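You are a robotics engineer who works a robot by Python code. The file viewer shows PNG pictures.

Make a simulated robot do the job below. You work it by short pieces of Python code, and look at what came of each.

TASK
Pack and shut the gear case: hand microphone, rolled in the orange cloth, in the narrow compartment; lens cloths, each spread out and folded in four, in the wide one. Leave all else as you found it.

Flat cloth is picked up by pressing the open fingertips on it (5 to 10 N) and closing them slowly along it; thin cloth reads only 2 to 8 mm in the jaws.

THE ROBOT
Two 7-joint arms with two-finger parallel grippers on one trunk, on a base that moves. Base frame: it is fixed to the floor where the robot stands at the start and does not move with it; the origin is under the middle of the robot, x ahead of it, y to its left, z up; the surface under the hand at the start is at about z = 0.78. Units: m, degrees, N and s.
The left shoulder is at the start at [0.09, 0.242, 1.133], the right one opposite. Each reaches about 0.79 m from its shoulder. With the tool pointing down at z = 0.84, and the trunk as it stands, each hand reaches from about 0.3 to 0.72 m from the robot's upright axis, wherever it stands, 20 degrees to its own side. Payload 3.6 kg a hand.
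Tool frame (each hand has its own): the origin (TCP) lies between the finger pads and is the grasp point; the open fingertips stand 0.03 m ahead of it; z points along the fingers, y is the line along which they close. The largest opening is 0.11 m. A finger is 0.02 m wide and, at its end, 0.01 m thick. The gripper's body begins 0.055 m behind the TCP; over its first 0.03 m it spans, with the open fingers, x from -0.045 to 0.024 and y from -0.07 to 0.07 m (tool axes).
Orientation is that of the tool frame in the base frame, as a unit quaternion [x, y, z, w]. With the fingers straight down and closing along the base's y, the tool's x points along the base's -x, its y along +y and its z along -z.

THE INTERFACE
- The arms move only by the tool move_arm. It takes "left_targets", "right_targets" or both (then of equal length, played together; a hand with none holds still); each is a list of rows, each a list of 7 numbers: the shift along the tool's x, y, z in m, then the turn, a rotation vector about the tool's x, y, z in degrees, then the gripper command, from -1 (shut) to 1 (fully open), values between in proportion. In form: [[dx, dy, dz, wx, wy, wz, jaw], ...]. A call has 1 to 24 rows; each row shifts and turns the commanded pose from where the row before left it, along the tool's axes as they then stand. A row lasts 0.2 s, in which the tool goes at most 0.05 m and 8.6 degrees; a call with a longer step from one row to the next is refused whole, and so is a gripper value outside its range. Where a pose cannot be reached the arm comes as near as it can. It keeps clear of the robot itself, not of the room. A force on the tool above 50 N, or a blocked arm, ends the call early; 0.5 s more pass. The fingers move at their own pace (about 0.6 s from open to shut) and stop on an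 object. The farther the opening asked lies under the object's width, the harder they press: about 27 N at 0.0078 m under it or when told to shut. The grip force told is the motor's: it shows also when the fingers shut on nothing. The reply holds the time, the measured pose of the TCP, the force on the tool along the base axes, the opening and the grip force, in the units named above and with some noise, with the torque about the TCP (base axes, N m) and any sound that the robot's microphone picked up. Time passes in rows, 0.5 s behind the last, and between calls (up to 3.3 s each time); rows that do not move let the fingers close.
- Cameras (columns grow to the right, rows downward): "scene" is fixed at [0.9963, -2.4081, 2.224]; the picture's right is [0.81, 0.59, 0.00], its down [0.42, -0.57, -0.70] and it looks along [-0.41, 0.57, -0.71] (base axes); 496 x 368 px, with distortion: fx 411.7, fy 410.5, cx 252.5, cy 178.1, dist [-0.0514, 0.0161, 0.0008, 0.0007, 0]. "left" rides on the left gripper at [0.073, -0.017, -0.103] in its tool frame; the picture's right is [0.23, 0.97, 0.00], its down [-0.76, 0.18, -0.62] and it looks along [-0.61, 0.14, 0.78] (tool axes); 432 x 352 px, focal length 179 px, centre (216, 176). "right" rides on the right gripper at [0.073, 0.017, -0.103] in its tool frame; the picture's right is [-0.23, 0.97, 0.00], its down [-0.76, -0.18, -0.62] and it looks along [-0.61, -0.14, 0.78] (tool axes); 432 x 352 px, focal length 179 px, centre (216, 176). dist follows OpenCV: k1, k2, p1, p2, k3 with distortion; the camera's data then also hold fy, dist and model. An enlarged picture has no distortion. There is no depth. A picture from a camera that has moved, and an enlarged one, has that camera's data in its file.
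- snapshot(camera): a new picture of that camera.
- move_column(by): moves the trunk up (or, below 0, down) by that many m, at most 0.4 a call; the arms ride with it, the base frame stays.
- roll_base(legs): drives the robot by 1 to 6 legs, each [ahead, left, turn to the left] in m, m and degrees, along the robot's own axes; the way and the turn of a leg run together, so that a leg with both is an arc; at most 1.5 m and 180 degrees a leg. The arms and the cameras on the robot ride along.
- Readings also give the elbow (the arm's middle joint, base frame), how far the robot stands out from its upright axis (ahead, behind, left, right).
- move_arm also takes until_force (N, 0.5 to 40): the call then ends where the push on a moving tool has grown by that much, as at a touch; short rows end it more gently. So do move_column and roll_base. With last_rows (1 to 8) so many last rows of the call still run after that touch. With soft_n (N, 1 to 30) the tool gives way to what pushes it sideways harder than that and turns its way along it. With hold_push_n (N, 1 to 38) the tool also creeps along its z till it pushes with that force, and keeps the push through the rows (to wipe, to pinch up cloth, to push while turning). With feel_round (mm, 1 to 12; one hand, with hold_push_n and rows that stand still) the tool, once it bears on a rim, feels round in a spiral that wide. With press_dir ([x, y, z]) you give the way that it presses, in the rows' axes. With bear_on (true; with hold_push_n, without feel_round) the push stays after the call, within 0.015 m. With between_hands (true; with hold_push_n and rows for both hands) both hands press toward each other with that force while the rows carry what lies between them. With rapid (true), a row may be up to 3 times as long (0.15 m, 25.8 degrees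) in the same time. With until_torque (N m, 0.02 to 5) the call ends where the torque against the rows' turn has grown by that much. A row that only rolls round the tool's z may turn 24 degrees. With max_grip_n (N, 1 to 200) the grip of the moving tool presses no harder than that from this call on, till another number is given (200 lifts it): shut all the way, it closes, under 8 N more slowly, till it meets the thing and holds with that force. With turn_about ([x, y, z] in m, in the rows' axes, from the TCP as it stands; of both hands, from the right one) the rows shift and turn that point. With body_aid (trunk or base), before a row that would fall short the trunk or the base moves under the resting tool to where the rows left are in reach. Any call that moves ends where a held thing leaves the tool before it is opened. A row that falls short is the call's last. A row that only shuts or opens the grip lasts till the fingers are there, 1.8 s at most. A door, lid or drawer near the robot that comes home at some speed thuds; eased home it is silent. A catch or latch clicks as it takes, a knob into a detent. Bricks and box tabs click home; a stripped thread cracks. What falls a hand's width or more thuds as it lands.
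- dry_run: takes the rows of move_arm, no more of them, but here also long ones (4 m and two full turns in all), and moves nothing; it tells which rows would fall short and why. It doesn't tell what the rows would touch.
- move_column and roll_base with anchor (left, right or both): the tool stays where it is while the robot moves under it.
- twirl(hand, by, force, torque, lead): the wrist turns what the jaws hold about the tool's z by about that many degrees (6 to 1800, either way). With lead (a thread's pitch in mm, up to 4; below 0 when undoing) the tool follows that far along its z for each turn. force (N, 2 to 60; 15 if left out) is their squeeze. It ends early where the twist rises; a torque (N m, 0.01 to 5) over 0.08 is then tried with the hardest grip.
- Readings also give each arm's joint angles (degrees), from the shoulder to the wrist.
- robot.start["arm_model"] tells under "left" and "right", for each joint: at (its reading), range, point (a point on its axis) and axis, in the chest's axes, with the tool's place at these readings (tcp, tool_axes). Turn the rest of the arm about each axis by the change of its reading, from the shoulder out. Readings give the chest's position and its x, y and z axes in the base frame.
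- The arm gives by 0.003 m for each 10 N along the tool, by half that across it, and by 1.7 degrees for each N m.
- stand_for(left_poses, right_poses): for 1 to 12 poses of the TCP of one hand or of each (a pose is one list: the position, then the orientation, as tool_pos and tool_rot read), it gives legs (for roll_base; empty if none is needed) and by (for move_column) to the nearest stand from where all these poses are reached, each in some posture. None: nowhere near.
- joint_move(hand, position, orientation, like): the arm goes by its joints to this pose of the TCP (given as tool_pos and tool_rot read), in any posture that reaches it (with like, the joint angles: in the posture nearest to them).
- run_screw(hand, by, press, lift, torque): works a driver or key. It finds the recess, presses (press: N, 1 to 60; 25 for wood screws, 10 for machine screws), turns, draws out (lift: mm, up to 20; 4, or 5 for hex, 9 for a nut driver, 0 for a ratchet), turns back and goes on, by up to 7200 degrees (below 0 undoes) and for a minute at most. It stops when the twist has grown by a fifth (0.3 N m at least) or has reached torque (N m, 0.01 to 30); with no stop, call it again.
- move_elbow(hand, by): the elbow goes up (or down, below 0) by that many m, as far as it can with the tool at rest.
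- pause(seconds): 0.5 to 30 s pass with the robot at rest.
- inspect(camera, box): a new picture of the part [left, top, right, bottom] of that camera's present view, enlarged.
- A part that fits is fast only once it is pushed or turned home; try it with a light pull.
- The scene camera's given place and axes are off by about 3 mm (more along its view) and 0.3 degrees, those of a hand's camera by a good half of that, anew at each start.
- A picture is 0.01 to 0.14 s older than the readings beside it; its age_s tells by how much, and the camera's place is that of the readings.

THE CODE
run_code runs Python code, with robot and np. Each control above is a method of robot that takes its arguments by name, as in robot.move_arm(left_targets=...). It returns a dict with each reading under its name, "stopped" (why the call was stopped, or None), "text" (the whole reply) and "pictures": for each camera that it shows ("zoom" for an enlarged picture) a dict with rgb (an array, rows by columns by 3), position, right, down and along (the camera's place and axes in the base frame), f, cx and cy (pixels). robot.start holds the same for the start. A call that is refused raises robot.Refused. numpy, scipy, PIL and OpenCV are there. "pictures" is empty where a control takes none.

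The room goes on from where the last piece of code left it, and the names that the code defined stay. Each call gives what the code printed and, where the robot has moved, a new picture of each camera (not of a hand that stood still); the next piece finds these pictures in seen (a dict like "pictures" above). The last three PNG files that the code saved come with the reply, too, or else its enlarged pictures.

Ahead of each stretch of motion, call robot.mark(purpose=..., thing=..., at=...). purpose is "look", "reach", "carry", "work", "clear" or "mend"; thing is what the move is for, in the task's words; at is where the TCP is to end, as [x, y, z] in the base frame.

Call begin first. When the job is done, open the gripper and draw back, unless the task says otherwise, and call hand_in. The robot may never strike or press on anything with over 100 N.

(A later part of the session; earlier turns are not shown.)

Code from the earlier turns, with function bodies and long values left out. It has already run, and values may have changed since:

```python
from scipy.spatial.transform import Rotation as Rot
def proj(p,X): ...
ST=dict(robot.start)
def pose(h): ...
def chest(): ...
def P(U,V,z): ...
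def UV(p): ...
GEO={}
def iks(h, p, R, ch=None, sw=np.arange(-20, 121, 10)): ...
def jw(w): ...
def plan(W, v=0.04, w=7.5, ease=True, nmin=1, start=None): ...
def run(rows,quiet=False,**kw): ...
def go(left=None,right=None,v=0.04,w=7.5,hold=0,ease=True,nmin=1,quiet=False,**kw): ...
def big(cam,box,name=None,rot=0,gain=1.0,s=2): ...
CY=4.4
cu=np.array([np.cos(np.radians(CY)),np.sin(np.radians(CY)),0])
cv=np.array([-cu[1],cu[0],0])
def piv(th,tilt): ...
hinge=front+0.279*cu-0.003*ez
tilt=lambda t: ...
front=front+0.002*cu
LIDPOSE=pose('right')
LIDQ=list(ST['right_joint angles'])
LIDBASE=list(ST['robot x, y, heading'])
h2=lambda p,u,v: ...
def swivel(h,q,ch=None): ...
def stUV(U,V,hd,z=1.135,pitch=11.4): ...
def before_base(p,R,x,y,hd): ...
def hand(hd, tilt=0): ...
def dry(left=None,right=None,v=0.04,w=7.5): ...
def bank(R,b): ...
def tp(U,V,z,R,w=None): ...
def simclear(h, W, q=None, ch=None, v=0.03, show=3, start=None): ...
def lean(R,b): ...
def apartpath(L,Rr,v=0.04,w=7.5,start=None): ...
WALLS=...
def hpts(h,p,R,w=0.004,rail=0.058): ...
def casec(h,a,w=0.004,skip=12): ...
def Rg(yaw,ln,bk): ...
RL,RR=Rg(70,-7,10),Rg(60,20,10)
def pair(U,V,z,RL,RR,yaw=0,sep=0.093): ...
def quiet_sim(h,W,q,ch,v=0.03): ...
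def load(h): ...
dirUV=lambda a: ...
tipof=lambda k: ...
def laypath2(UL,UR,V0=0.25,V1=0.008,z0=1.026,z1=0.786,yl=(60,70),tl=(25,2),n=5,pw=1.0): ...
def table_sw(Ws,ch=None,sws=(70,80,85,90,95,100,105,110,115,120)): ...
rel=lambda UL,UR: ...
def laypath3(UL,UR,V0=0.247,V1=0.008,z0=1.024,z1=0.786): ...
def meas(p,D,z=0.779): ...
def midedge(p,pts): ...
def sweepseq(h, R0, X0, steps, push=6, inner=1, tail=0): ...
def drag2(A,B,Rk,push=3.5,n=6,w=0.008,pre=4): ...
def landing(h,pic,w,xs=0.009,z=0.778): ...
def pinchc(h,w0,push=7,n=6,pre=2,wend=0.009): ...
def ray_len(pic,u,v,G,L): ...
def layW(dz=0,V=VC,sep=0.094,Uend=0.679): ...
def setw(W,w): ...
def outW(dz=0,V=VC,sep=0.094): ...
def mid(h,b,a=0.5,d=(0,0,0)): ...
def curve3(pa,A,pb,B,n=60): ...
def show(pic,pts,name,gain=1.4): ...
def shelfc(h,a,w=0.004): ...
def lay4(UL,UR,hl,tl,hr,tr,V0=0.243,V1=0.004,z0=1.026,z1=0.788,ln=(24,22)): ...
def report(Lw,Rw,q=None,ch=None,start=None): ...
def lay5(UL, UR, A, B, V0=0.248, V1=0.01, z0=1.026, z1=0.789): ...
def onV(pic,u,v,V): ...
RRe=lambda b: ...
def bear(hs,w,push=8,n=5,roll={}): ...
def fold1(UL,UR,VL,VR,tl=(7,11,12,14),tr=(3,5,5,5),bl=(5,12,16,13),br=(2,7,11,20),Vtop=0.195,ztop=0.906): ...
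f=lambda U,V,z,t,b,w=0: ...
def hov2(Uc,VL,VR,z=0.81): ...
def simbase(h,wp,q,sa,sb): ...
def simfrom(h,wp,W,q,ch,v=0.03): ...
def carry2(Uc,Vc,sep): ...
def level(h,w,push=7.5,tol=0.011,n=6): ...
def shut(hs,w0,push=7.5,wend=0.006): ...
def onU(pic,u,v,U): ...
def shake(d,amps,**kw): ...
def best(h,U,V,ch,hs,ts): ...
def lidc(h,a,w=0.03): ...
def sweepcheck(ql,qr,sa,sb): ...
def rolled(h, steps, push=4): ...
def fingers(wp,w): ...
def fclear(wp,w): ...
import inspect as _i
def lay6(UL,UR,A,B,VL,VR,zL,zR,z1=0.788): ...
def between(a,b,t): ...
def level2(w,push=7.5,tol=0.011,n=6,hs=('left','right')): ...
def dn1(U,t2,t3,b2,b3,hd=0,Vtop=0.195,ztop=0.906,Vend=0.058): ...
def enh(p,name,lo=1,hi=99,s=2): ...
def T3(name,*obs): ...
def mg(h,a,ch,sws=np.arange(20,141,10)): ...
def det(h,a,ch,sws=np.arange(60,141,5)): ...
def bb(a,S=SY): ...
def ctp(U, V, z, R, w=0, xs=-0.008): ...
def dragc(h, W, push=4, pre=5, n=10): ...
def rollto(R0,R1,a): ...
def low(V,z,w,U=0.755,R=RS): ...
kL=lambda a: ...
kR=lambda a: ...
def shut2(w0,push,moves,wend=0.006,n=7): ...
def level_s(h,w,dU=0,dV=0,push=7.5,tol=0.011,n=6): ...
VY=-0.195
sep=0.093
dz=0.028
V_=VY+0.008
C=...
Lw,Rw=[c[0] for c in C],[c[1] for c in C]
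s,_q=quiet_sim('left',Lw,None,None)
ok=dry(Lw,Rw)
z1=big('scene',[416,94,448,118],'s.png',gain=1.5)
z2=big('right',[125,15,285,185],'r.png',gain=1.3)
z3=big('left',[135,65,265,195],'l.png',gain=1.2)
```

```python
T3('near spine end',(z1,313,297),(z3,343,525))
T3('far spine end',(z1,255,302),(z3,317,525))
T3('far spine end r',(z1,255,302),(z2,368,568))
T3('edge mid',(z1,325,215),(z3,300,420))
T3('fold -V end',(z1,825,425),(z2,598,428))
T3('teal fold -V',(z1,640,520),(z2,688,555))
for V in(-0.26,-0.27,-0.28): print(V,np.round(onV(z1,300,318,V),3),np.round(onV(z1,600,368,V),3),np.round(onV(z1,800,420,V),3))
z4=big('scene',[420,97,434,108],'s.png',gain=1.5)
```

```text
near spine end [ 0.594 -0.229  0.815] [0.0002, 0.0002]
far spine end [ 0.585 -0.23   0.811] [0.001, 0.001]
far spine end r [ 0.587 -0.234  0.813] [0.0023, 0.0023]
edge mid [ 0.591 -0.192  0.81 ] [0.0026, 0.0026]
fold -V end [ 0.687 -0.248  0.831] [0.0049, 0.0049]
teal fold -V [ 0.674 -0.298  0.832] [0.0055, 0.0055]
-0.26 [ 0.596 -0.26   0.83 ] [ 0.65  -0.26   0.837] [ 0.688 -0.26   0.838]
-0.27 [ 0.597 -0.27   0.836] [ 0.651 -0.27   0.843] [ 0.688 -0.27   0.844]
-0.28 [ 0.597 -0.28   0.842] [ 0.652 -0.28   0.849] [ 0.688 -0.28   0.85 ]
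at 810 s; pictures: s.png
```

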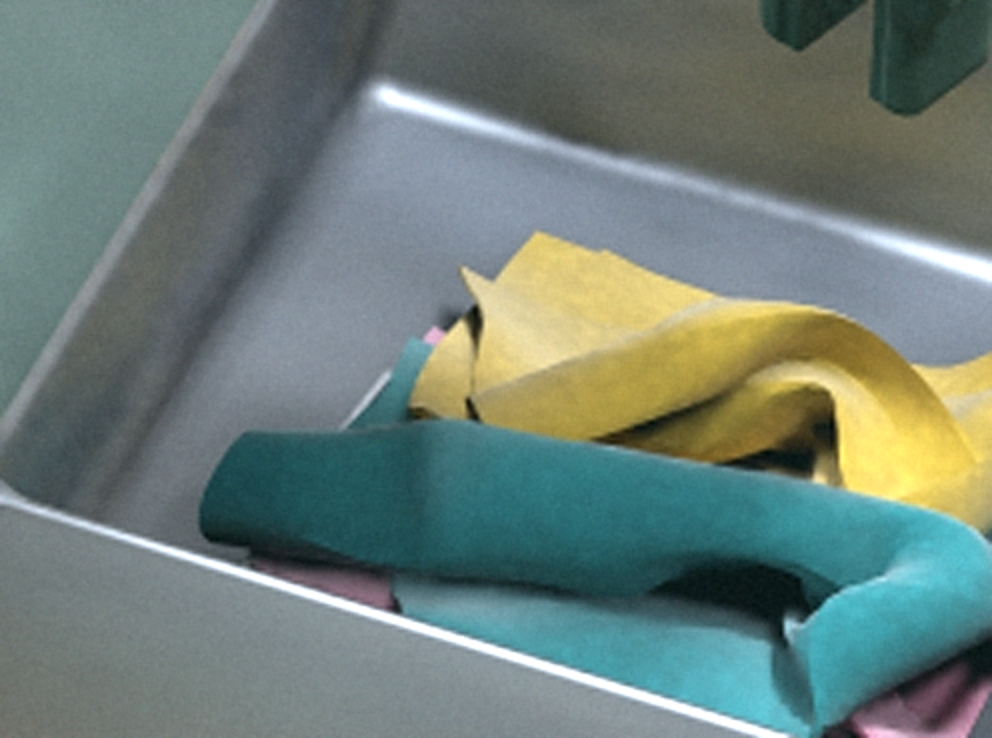

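```python
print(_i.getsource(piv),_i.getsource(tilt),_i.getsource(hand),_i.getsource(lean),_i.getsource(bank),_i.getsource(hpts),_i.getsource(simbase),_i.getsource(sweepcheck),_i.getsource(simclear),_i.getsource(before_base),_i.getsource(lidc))
print(hinge,front,cu,cv,LIDQ,LIDBASE,WALLS)
for yaw in(40,50,60,70):
    for ln in(10,20):
        for bk in(10,0,-10,-18):
            R_=Rg(yaw,ln,bk)
            a=tp(0.612,-0.178,0.788,R_,0.004);b=tp(0.602,-0.156,0.786,R_,0.004)
            d,res=iks('right',a[0],R_,None,[swivel('right',ST['right_joint angles'])])
            print(yaw,ln,bk,round(casec('right',a),3),round(casec('right',b),3),round(d,3),[round(r[3]) for r in res],np.round(UV(a[0])-UV(P(0.612,-0.178,0.788)),3))
```

```text
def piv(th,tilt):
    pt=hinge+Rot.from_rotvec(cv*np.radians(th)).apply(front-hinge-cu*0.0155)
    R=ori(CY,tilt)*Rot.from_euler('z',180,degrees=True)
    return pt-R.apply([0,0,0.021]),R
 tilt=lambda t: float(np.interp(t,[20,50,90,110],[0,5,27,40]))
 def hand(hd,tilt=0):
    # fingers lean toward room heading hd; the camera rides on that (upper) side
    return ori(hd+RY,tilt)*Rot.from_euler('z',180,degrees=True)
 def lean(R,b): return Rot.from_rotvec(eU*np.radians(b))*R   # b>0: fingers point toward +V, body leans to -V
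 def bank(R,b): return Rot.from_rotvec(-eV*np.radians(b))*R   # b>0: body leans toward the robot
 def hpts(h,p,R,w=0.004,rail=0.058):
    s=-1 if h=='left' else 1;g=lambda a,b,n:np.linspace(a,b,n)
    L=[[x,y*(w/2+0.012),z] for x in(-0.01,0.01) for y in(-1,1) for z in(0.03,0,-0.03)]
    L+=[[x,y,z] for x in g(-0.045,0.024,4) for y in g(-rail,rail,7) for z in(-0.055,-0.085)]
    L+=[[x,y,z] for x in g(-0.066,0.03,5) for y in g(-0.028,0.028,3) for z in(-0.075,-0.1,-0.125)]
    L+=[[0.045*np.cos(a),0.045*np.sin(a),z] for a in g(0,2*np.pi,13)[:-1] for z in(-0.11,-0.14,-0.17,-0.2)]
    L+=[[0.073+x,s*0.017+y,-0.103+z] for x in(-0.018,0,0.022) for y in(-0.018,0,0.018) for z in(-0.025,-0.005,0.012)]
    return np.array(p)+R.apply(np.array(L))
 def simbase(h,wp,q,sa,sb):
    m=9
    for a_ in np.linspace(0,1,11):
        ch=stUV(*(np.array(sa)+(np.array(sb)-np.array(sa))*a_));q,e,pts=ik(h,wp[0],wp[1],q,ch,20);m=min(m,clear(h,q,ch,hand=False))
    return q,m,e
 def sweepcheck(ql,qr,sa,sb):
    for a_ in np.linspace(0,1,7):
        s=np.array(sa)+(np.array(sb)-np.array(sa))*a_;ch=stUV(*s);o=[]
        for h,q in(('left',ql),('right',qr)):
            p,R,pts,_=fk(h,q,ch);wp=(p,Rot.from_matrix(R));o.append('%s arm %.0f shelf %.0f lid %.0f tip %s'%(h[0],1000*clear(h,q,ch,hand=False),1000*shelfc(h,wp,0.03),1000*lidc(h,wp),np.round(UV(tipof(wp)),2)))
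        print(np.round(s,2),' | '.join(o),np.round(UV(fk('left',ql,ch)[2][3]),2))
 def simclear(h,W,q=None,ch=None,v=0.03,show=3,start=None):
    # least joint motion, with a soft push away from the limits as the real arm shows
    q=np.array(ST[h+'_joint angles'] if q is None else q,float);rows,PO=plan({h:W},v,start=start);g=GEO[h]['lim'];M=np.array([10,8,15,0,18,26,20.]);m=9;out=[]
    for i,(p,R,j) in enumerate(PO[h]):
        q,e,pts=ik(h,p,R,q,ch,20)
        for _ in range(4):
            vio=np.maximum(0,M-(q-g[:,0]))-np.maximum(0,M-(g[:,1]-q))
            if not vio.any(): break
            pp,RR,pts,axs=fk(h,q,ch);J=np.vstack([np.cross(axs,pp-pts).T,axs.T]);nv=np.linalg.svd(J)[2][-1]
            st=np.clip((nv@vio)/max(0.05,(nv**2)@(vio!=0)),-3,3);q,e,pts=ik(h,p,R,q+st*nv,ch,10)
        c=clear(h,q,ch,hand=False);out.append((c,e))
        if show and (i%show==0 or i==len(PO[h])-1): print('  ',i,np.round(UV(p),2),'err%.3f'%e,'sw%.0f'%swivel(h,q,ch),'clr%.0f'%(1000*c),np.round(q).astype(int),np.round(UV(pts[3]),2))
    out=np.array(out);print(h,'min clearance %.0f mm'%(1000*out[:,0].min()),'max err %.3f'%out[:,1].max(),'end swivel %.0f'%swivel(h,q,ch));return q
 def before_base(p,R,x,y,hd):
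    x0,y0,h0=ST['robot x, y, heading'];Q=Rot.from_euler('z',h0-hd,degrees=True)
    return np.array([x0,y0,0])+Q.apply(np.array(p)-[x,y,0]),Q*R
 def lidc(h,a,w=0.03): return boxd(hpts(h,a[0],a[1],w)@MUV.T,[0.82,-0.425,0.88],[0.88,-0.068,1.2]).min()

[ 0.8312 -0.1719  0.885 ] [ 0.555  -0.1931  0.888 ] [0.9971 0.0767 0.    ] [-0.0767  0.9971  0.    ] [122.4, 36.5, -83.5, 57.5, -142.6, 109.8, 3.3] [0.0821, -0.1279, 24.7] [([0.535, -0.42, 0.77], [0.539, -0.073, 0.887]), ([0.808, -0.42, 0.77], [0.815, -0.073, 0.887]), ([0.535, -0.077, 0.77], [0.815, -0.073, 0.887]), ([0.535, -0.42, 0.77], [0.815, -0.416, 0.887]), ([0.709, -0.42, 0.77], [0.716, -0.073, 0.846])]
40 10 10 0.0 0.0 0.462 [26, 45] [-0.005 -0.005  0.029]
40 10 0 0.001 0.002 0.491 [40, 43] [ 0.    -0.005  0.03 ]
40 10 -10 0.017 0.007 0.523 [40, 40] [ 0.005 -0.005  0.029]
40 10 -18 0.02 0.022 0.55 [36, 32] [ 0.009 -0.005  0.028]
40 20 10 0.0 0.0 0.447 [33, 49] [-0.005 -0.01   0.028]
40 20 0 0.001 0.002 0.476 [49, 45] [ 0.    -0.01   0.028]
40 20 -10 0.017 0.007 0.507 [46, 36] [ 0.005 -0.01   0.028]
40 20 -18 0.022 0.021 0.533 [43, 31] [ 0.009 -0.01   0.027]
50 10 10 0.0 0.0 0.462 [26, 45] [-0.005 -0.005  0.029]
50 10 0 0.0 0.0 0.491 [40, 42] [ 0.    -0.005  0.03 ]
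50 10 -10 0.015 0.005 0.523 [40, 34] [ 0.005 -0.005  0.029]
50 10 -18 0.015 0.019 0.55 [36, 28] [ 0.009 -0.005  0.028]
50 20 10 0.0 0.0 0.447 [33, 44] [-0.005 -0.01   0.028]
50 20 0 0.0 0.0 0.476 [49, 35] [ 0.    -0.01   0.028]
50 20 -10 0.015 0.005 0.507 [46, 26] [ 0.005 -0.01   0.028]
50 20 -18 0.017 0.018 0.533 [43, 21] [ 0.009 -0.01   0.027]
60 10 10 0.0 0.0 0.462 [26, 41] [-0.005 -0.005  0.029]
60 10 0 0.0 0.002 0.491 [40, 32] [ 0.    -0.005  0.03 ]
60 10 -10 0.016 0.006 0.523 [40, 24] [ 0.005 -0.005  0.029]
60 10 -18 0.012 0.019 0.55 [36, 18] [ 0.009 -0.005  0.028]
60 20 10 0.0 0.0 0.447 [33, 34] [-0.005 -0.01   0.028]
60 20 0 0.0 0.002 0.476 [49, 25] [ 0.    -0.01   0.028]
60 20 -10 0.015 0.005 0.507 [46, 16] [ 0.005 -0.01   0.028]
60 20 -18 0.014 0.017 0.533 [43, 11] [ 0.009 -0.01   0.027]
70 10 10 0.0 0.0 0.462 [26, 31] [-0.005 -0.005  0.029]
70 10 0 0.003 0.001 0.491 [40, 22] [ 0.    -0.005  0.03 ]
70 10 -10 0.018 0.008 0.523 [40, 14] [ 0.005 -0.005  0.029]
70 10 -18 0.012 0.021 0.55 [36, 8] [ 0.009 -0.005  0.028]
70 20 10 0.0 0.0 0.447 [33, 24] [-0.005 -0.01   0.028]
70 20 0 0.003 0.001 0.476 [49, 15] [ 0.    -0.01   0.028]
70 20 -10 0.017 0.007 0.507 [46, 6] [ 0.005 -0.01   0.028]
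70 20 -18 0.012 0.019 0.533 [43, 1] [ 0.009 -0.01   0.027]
at 810 s; pictures: none, as the robot has not moved
```

```python
print(GEO['right']['d'][[0,-1]],GEO['right']['lim'].T, np.round(UV(LIDPOSE[0]),4),CY)
p98,R98=piv(98,tilt(98));print(np.round(UV(p98),4),np.degrees((R98.inv()*LIDPOSE[1]).magnitude()))
for th in(0,10,20,35,50,70,90,98):
    p,R=piv(th,tilt(th));d,res=iks('right',p,R,None,np.arange(40,141,20))
    print(th,np.round(UV(p),3),round(d,3),[(int(r[0]),round(r[3])) for r in res])
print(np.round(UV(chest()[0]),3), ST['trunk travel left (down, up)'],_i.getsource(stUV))
```

```text
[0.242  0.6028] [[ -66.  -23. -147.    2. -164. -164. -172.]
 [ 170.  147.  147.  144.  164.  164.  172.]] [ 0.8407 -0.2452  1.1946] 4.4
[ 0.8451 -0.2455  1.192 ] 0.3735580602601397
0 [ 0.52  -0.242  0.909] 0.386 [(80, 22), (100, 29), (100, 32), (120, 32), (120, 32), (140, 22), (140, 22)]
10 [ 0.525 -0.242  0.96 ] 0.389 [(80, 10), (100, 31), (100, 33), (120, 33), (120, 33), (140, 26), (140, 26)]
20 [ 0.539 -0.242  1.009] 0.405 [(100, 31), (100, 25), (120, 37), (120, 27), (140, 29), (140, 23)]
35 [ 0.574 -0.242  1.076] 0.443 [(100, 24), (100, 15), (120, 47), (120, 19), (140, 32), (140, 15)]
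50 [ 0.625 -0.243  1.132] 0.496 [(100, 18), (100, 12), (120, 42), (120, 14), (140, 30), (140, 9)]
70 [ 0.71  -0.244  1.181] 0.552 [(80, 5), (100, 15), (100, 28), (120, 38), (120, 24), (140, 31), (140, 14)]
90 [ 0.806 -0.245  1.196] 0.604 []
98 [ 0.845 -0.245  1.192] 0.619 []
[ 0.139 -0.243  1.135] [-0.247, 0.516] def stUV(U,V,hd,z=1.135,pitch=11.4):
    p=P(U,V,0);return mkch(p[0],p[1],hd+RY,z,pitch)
at 810 s; pictures: none, as the robot has not moved
```

```python
tilt2=lambda t: float(np.interp(t,[0,20,50,70,98],[8,14,27,37,52]))
for th in(0,10,20,35,50,70,90,98):
    p,R=piv(th,tilt2(th));d,res=iks('right',p,R,None,np.arange(80,141,20))
    print(th,np.round(UV(p),3),round(d,3),[(int(r[0]),round(r[3])) for r in res])
RT=Rg(42,14,-17)
WR=[tp(0.635,-0.225,0.905,Rg(54,18,0),0.01),tp(0.620,-0.188,0.86,Rg(45,15,-14),0.005),tp(0.613,-0.178,0.826,RT,0.004)]
WL=[tp(0.58,-0.075,0.94,Rg(66,-12,10),0.02),tp(0.50,-0.025,0.935,Rg(60,-12,10),0.03),tp(0.43,0.0,0.91,Rg(54,-10,10),0.04)]
print(quiet_sim('left',WL,None,None)[0],quiet_sim('right',WR,None,None)[0],dry(WL,WR));apartpath(WL,WR)
print([round(casec('right',a),3) for a in WR],[round(casec('left',a,skip=0),3) for a in WL])
```

```text
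0 [ 0.517 -0.241  0.909] 0.364 [(80, 16), (100, 17), (100, 27), (120, 27), (120, 27), (140, 24), (140, 24)]
10 [ 0.521 -0.242  0.959] 0.358 [(100, 14), (100, 26), (120, 26), (120, 26), (140, 26), (140, 26)]
20 [ 0.534 -0.242  1.008] 0.365 [(100, 10), (100, 25), (120, 27), (120, 27), (140, 27), (140, 27)]
35 [ 0.567 -0.242  1.075] 0.389 [(100, 11), (120, 30), (120, 33), (140, 33), (140, 33)]
50 [ 0.617 -0.243  1.13 ] 0.428 [(100, 10), (120, 25), (120, 37), (140, 31), (140, 31)]
70 [ 0.703 -0.244  1.178] 0.483 [(80, 7), (80, 7), (100, 31), (120, 24), (120, 43), (140, 29), (140, 29)]
90 [ 0.8   -0.245  1.192] 0.536 [(80, 37), (100, 7), (100, 41), (120, 28), (120, 41), (140, 28), (140, 28)]
98 [ 0.84  -0.245  1.187] 0.557 [(80, 35), (100, 10), (100, 38), (120, 30), (120, 37), (140, 24), (140, 24)]
left min clearance 50 mm max err 0.000 end swivel 64 right min clearance 480 mm max err 0.000 end swivel 104 True
apart [0.054 0.081 0.091 0.107 0.137 0.163 0.187 0.2  ]
[np.float64(0.101), np.float64(0.075), np.float64(0.041)] [np.float64(0.05), np.float64(0.068), np.float64(0.117)]
at 810 s; pictures: scene
```

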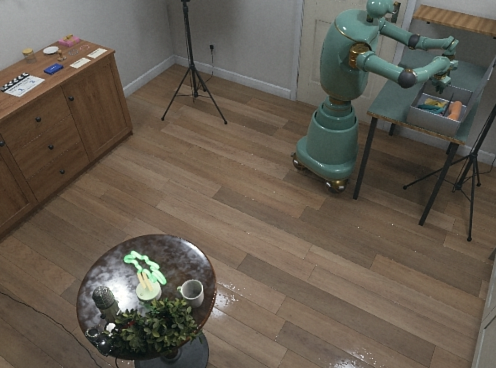

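```python
RT=Rg(42,14,-18)
WR=[tp(0.635,-0.225,0.905,Rg(54,18,0),0.01),tp(0.617,-0.183,0.86,Rg(45,15,-14),0.005),tp(0.608,-0.172,0.822,RT,0.004)]
print(casec('right',tp(0.608,-0.172,0.788,RT)),casec('right',tp(0.600,-0.148,0.784,RT)))
robot.mark(purpose="reach",thing="yellow lens cloth's top layer",at=[float(x) for x in WR[-1][0]])
go(WL,WR,hold=2)
z1=big('scene',[408,84,458,124],'s.png',gain=1.3)
pr=big('right',[0,0,432,352],'r.png')
```

```text
0.023662836093880313 0.018757744625604807
  left tip [ 0.4298 -0.0002  0.9103] F [0.3, 0.1, 0.0] w 0.0403 g 0.0 q [  60   46  -44  133  122 -131  -21] elb [0.236 0.245 0.996] clr 0.060
  right tip [ 0.6086 -0.1713  0.8218] F [0.2, 0.4, 0.1] w 0.0042 g 0.1 q [ 93  17 -97  66 -96  89  -8] elb [ 0.523 -0.465  1.085]
at 812 s; pictures: scene, right, left, s.png, r.png
```

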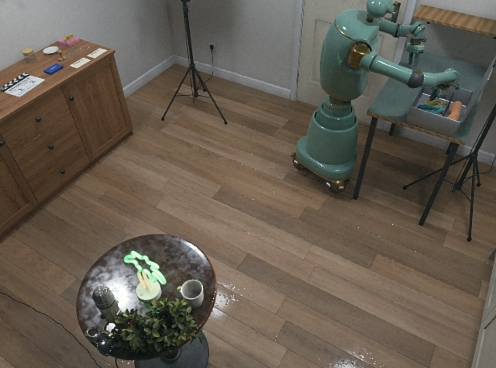

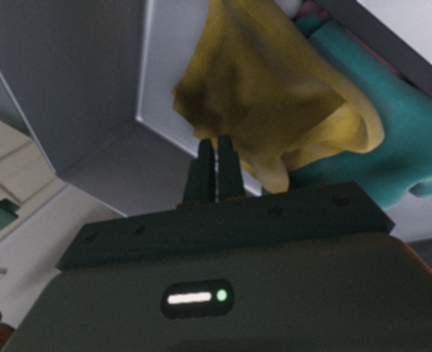

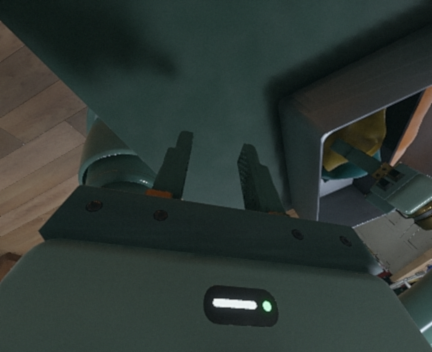

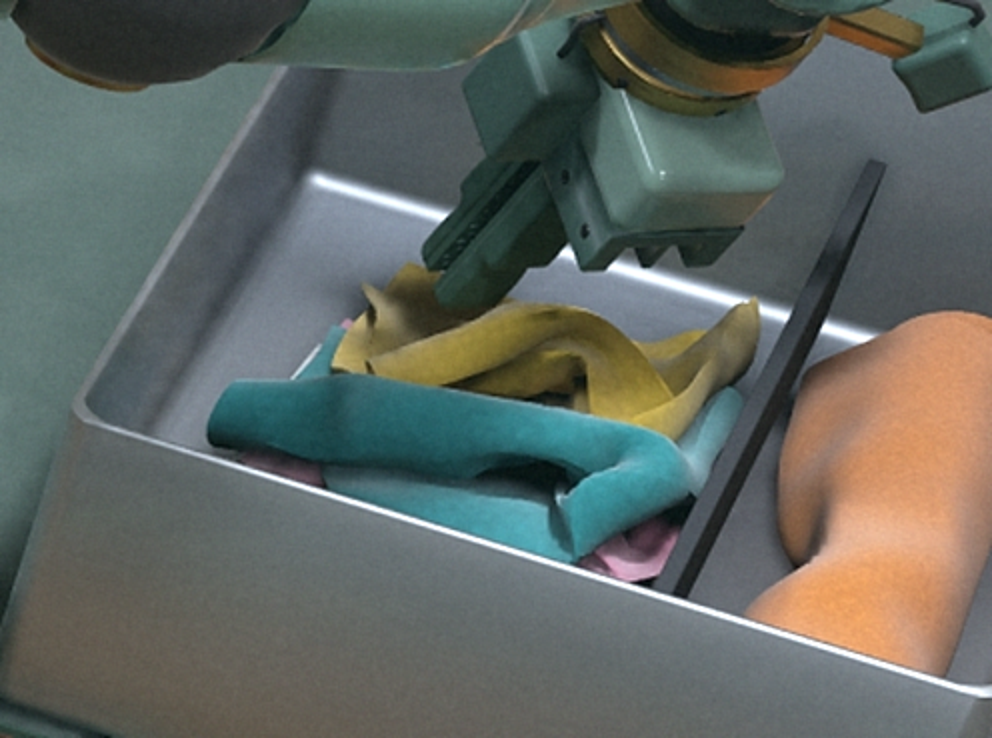

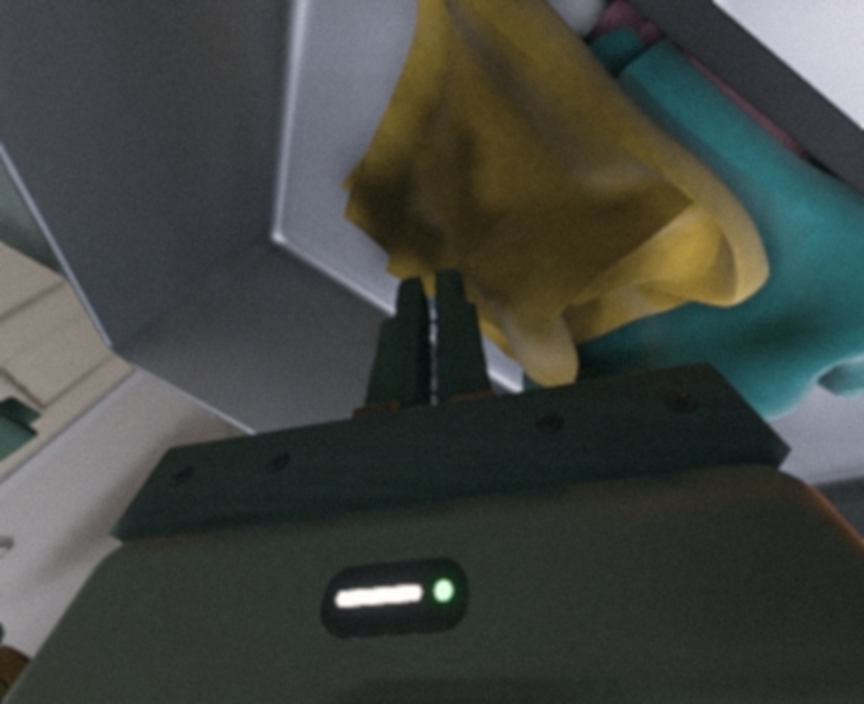

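```python
robot.mark(purpose="work",thing="yellow lens cloth (smooth top layer)",at=[float(x) for x in tp(0.601,-0.150,0.79,RT)[0]])
R_=pose('right')[1];pd=[float(x) for x in R_.inv().apply([0,0,-1])]
run({'right':[[0,0,0,0,0,0,jw(0.004)] for _ in range(8)]},hold_push_n=2.2,press_dir=pd)
if ST['right_force'][2]>1.2:
    drag2(None,(-0.007,0.018),R_,push=2.2,n=5,w=0.004,pre=0)
z1=big('scene',[408,84,458,124],'s.png',gain=1.3)
pr=big('right',[0,0,432,352],'r.png',gain=1.5)
```

```text
right tip [ 0.6084 -0.1715  0.8154] F [0.2, 0.4, -0.1] w 0.0042 g 0.0 q [ 93  17 -97  66 -97  88  -8] elb [ 0.522 -0.464  1.081]
at 814 s; pictures: scene, right, s.png, r.png
```

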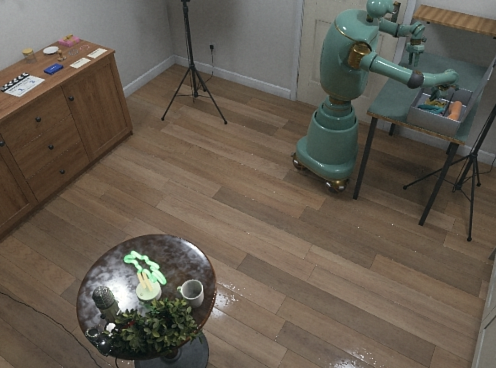

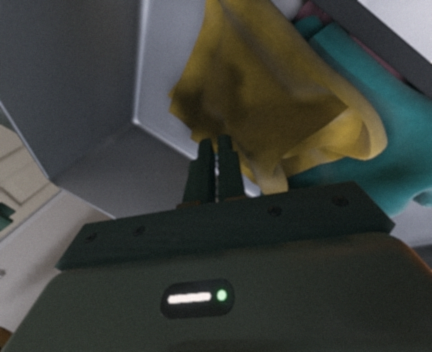

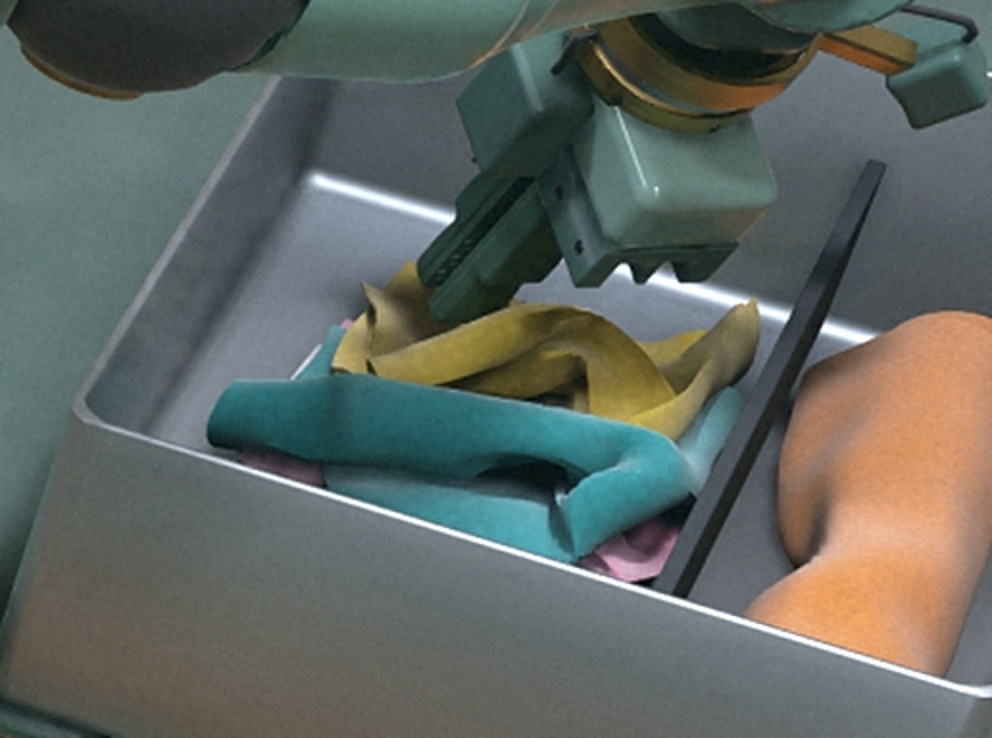

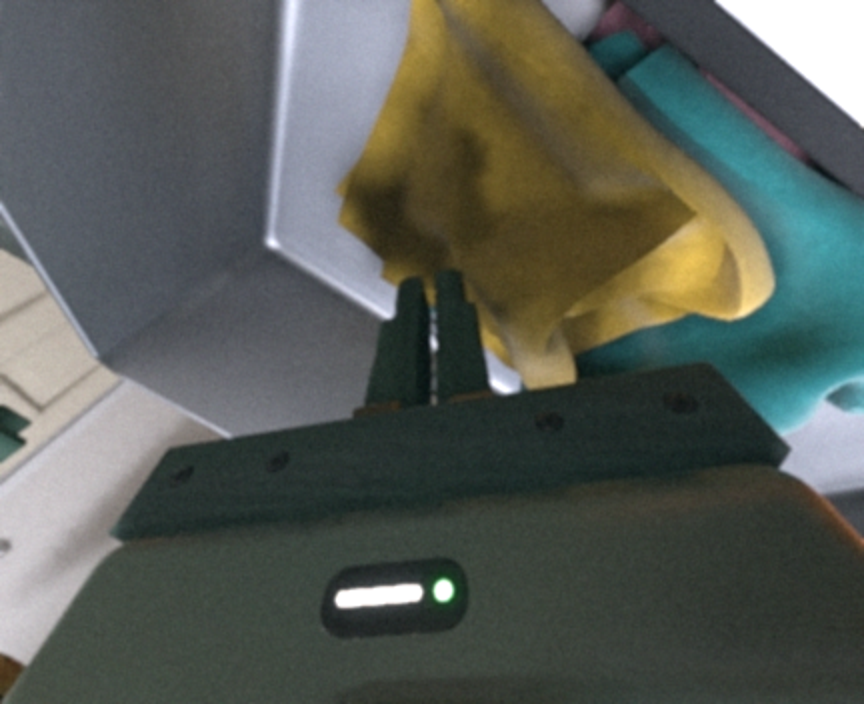

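```python
r=go(right=[tp(0.608,-0.172,0.789,RT,0.004)],v=0.004,ease=False,until_force=1.5)
print(r['stopped'])
if ST['right_force'][2]>0.7 or r['stopped']:
    drag2(None,(-0.007,0.018),pose('right')[1],push=2.2,n=5,w=0.004,pre=2)
z1=big('scene',[408,84,458,124],'s.png',gain=1.3)
pr=big('right',[0,0,432,352],'r.png',gain=1.5)
```

```text
STOPPED: stopped in row 7 (right hand): the force on the tool changed by as much as was asked; the commanded pose now l
  right tip [ 0.608  -0.1712  0.7985] F [0.0, -0.3, 1.4] w 0.0039 g 0.1 q [ 91  16 -97  64 -97  87  -8] elb [ 0.52  -0.461  1.071] 
stopped in row 7 (right hand): the force on the tool changed by as much as was asked; the commanded pose now lies on the row's line, as far along as the tool got
  right tip [ 0.6011 -0.1538  0.7964] F [0.3, -0.2, 0.2] w 0.0042 g 0.2 q [ 90  14 -97  63 -97  86  -7] elb [ 0.518 -0.447  1.069]
at 818 s; pictures: scene, right, s.png, r.png
```

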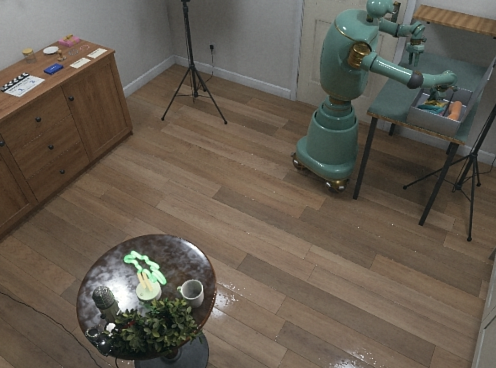

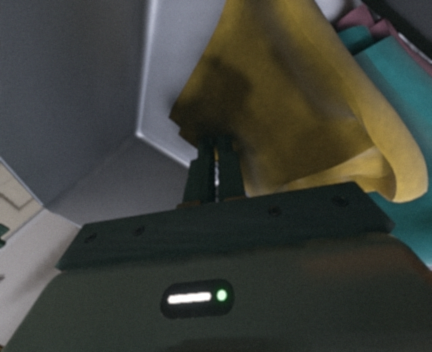

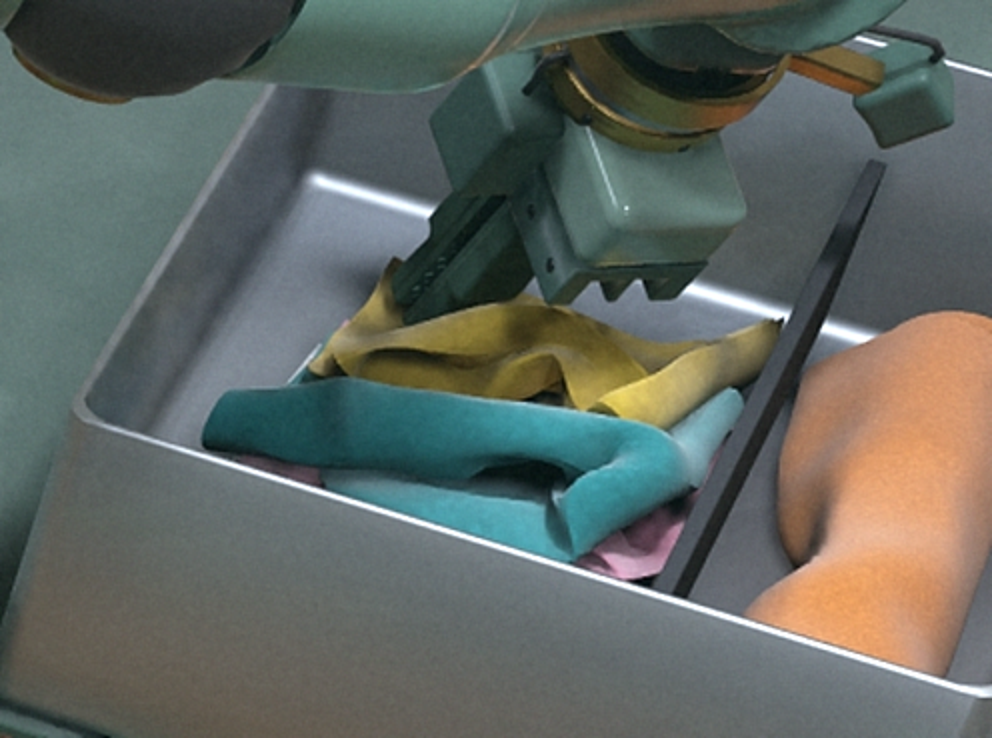

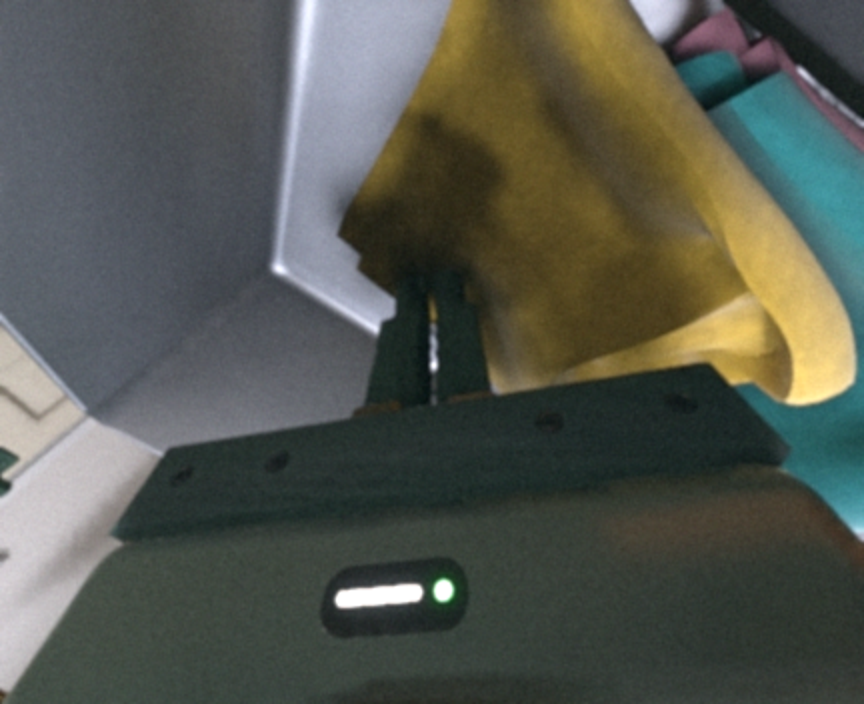

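```python
WR=[tp(0.601,-0.154,0.825,RT,0.004),tp(0.612,-0.18,0.89,Rg(38,12,-10),0.02),tp(0.63,-0.225,0.97,Rg(25,8,6),0.06)]
print(quiet_sim('right',WR,None,None)[0],dry(None,WR),[round(casec('right',a,w=0.03),3) for a in WR])
robot.mark(purpose="reach",thing="gear case lid",at=[float(x) for x in piv(98,tilt2(98))[0]])
go(None,WR,v=0.035)
z1=big('scene',[416,94,448,118],'s.png',gain=1.5)
pr=big('right',[0,0,432,352],'r.png',gain=1.2)
```

```text
right min clearance 456 mm max err 0.000 end swivel 113 True [np.float64(0.046), np.float64(0.099), np.float64(0.165)]
  right tip [ 0.629  -0.2243  0.9709] F [-0.1, -0.2, -0.1] w 0.0596 g 0.1 q [ 115   28  -99   94 -111   94   25] elb [ 0.515 -0.529  1.196]
at 820 s; pictures: scene, right, s.png, r.png
```

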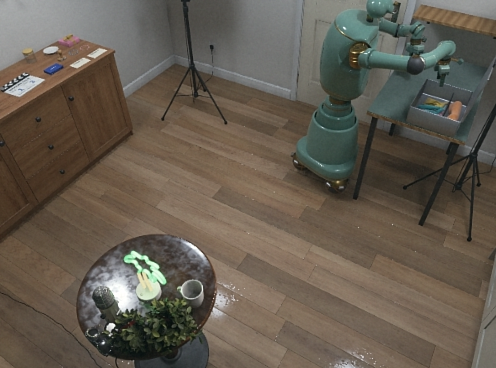

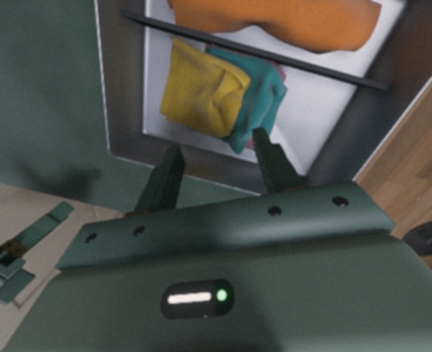

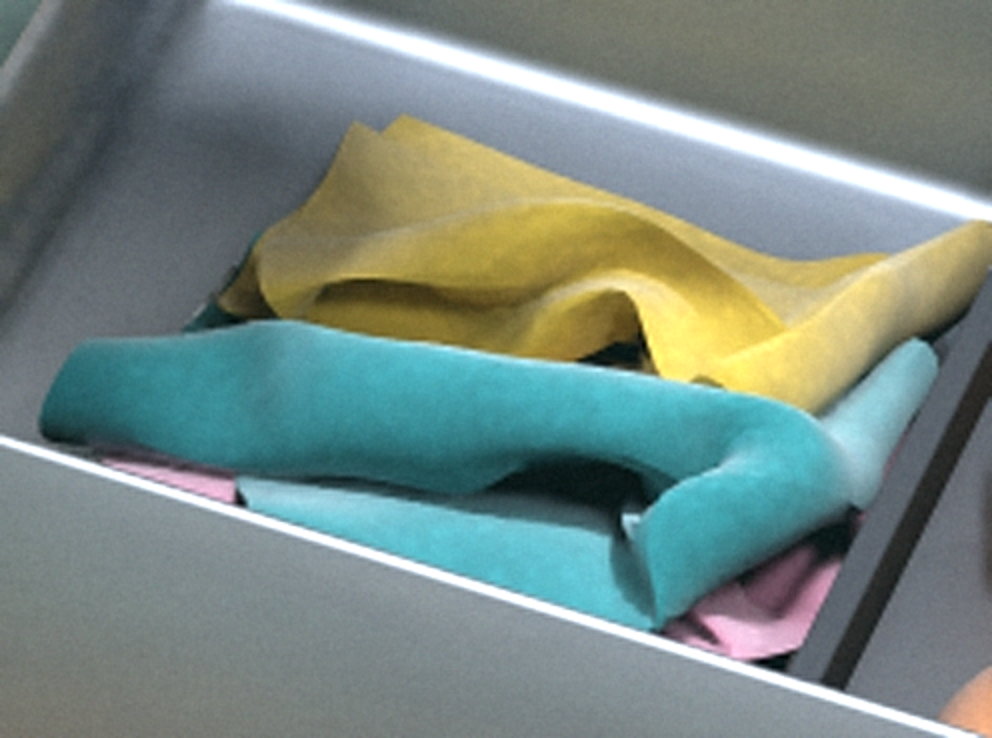

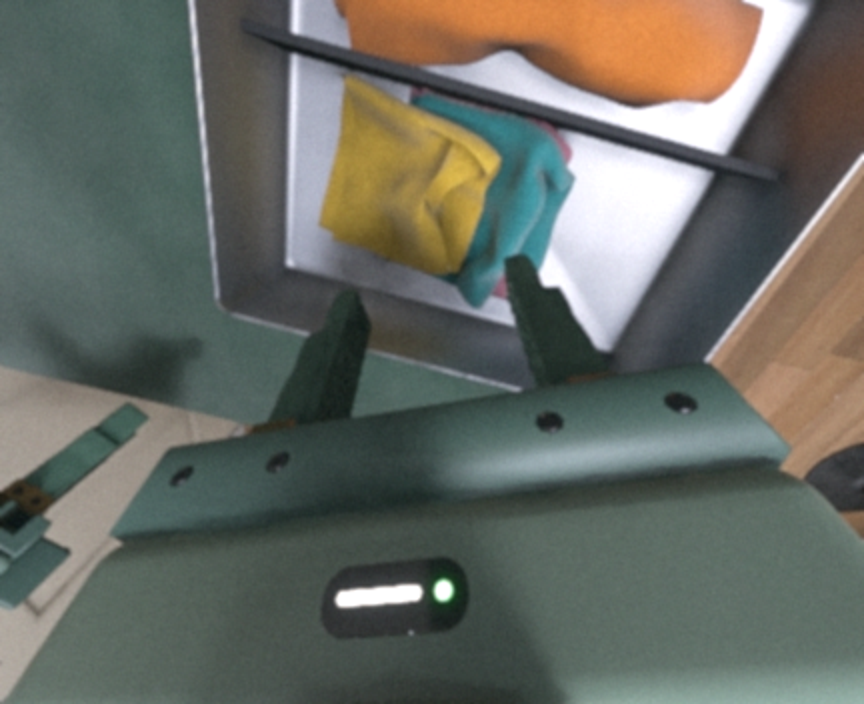

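```python
z2=big('right',[145,15,305,165],'r.png',gain=1.2)
z5=big('scene',[404,84,480,141],'c.png',gain=1.4)
z6=big('scene',[360,0,496,150],'t.png',gain=1.3)
```

```text
at 820 s; pictures: r.png, c.png, t.png
```

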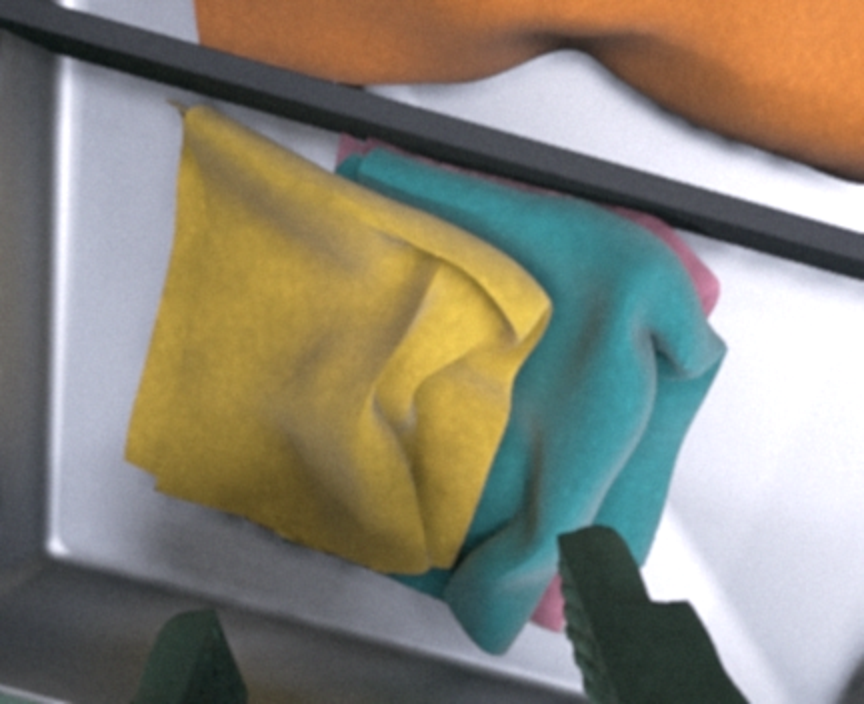

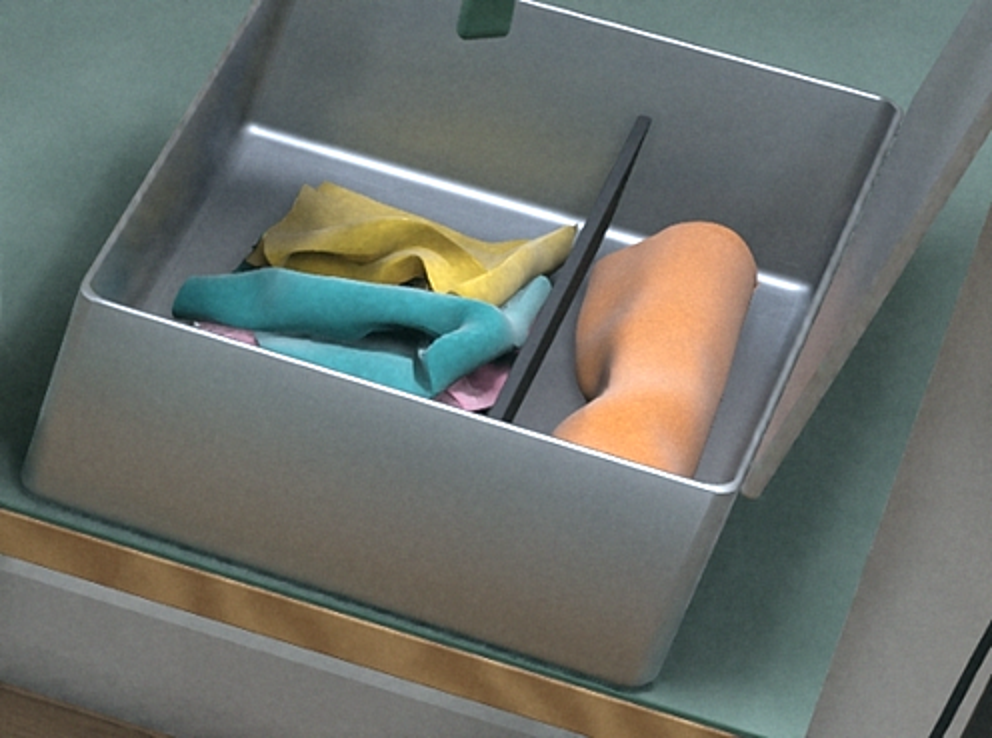

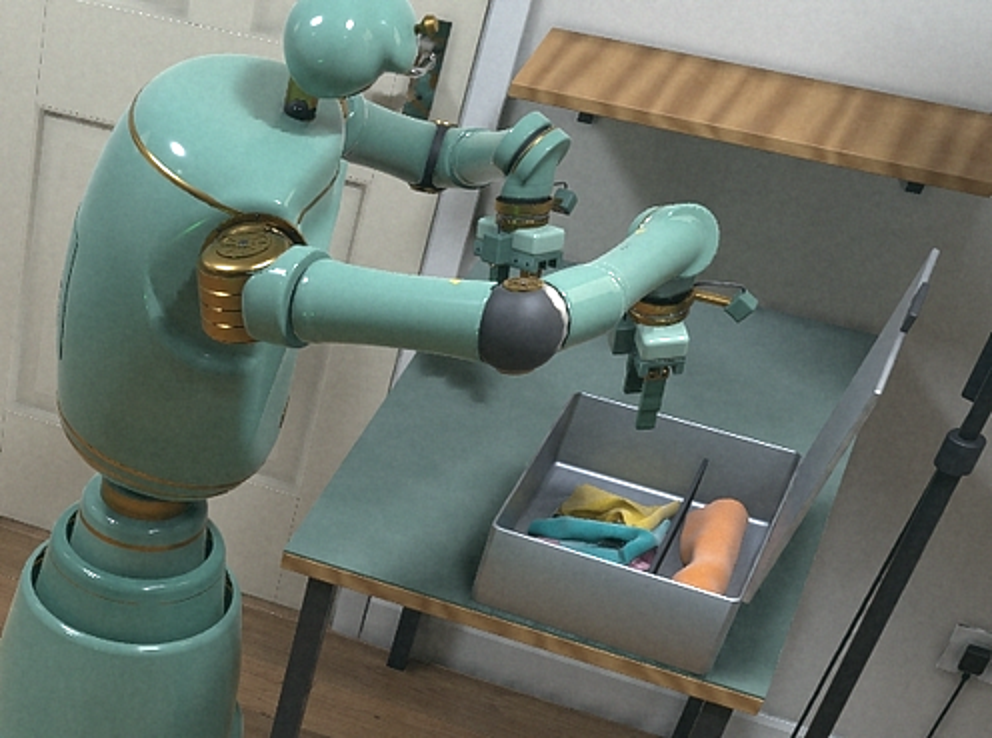

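```python
T3('top corner',(z1,356,121),(z2,155,489));T3('2nd corner',(z1,404,114),(z2,126,459));T3('spine end',(z1,218,300),(z2,447,568));T3('lobe',(z1,275,315),(z2,420,573));T3('apex',(z1,600,197),(z2,378,392))
p98,R98=piv(98,tilt2(98))
dirf=R98.apply([0,0,1]);print(np.round(UV(dirf)-UV(np.zeros(3)),3))
pre=(p98-dirf*0.06,R98,jw(0.104))
mid1=(P(0.68,-0.24,1.11),hand(6,28),jw(0.09))
WR=[mid1,(P(0.75,-0.245,1.205),hand(0,47),jw(0.104)),pre]
print(np.round(UV(pre[0]),3))
print(quiet_sim('right',WR+[(p98,R98,jw(0.104))],None,None),dry(None,WR+[(p98,R98,jw(0.104))]))
rows,PO=plan({'right':WR},0.04);print([round(lidc('right',a,0.1),3) for a in PO['right']])
```

```text
top corner [ 0.582 -0.118  0.788] [0.0003, 0.0003]
2nd corner [ 0.59  -0.105  0.784] [0.0004, 0.0004]
spine end [ 0.583 -0.236  0.812] [0.005, 0.005]
lobe [ 0.586 -0.228  0.81 ] [0.0027, 0.0027]
apex [ 0.64  -0.201  0.836] [0.0042, 0.0042]
[ 0.788 -0.01  -0.616]
[ 0.792 -0.245  1.224]
('right min clearance 512 mm max err 0.000 end swivel 119', array([ 125.2049,   14.6298, -101.5949,   56.1268, -134.9767,   81.7477,   36.5866])) True
[np.float64(0.104), np.float64(0.102), np.float64(0.1), np.float64(0.1), np.float64(0.098), np.float64(0.075), np.float64(0.05), np.float64(0.018), np.float64(0.009)]
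at 820 s; pictures: scene
```

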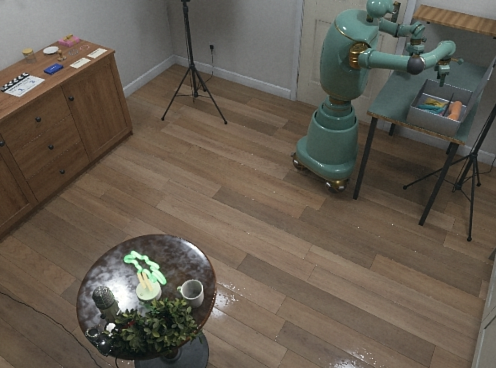

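```python
go(None,WR,v=0.045,hold=1)
pr=big('right',[0,0,432,352],'r.png',gain=1.3)
z1=big('scene',[455,10,496,70],'s.png',gain=1.4)
pt=hinge+Rot.from_rotvec(cv*np.radians(98)).apply(front-hinge-cu*0.0155)
ptL=LIDPOSE[0]+LIDPOSE[1].apply([0,0,0.021]);print(np.round(UV(pt),4),np.round(UV(ptL),4))
for s_ in(-1,1): print(np.round(np.array(proj(pr,pt+cv*0.04*s_))*2),np.round(np.array(proj(z1,pt+cv*0.04*s_))*2))
```

```text
right tip [ 0.8161 -0.2446  1.2051] F [0.0, -0.4, -0.2] w 0.1036 g 0.0 q [ 132   18 -102   68 -135   90   39] elb [ 0.487 -0.479  1.282] 
[ 0.8563 -0.2456  1.1742] [ 0.852  -0.2454  1.1769]
[509. 229.] [794. 676.]
[362. 262.] [826. 594.]
at 822 s; pictures: scene, right, r.png, s.png
```

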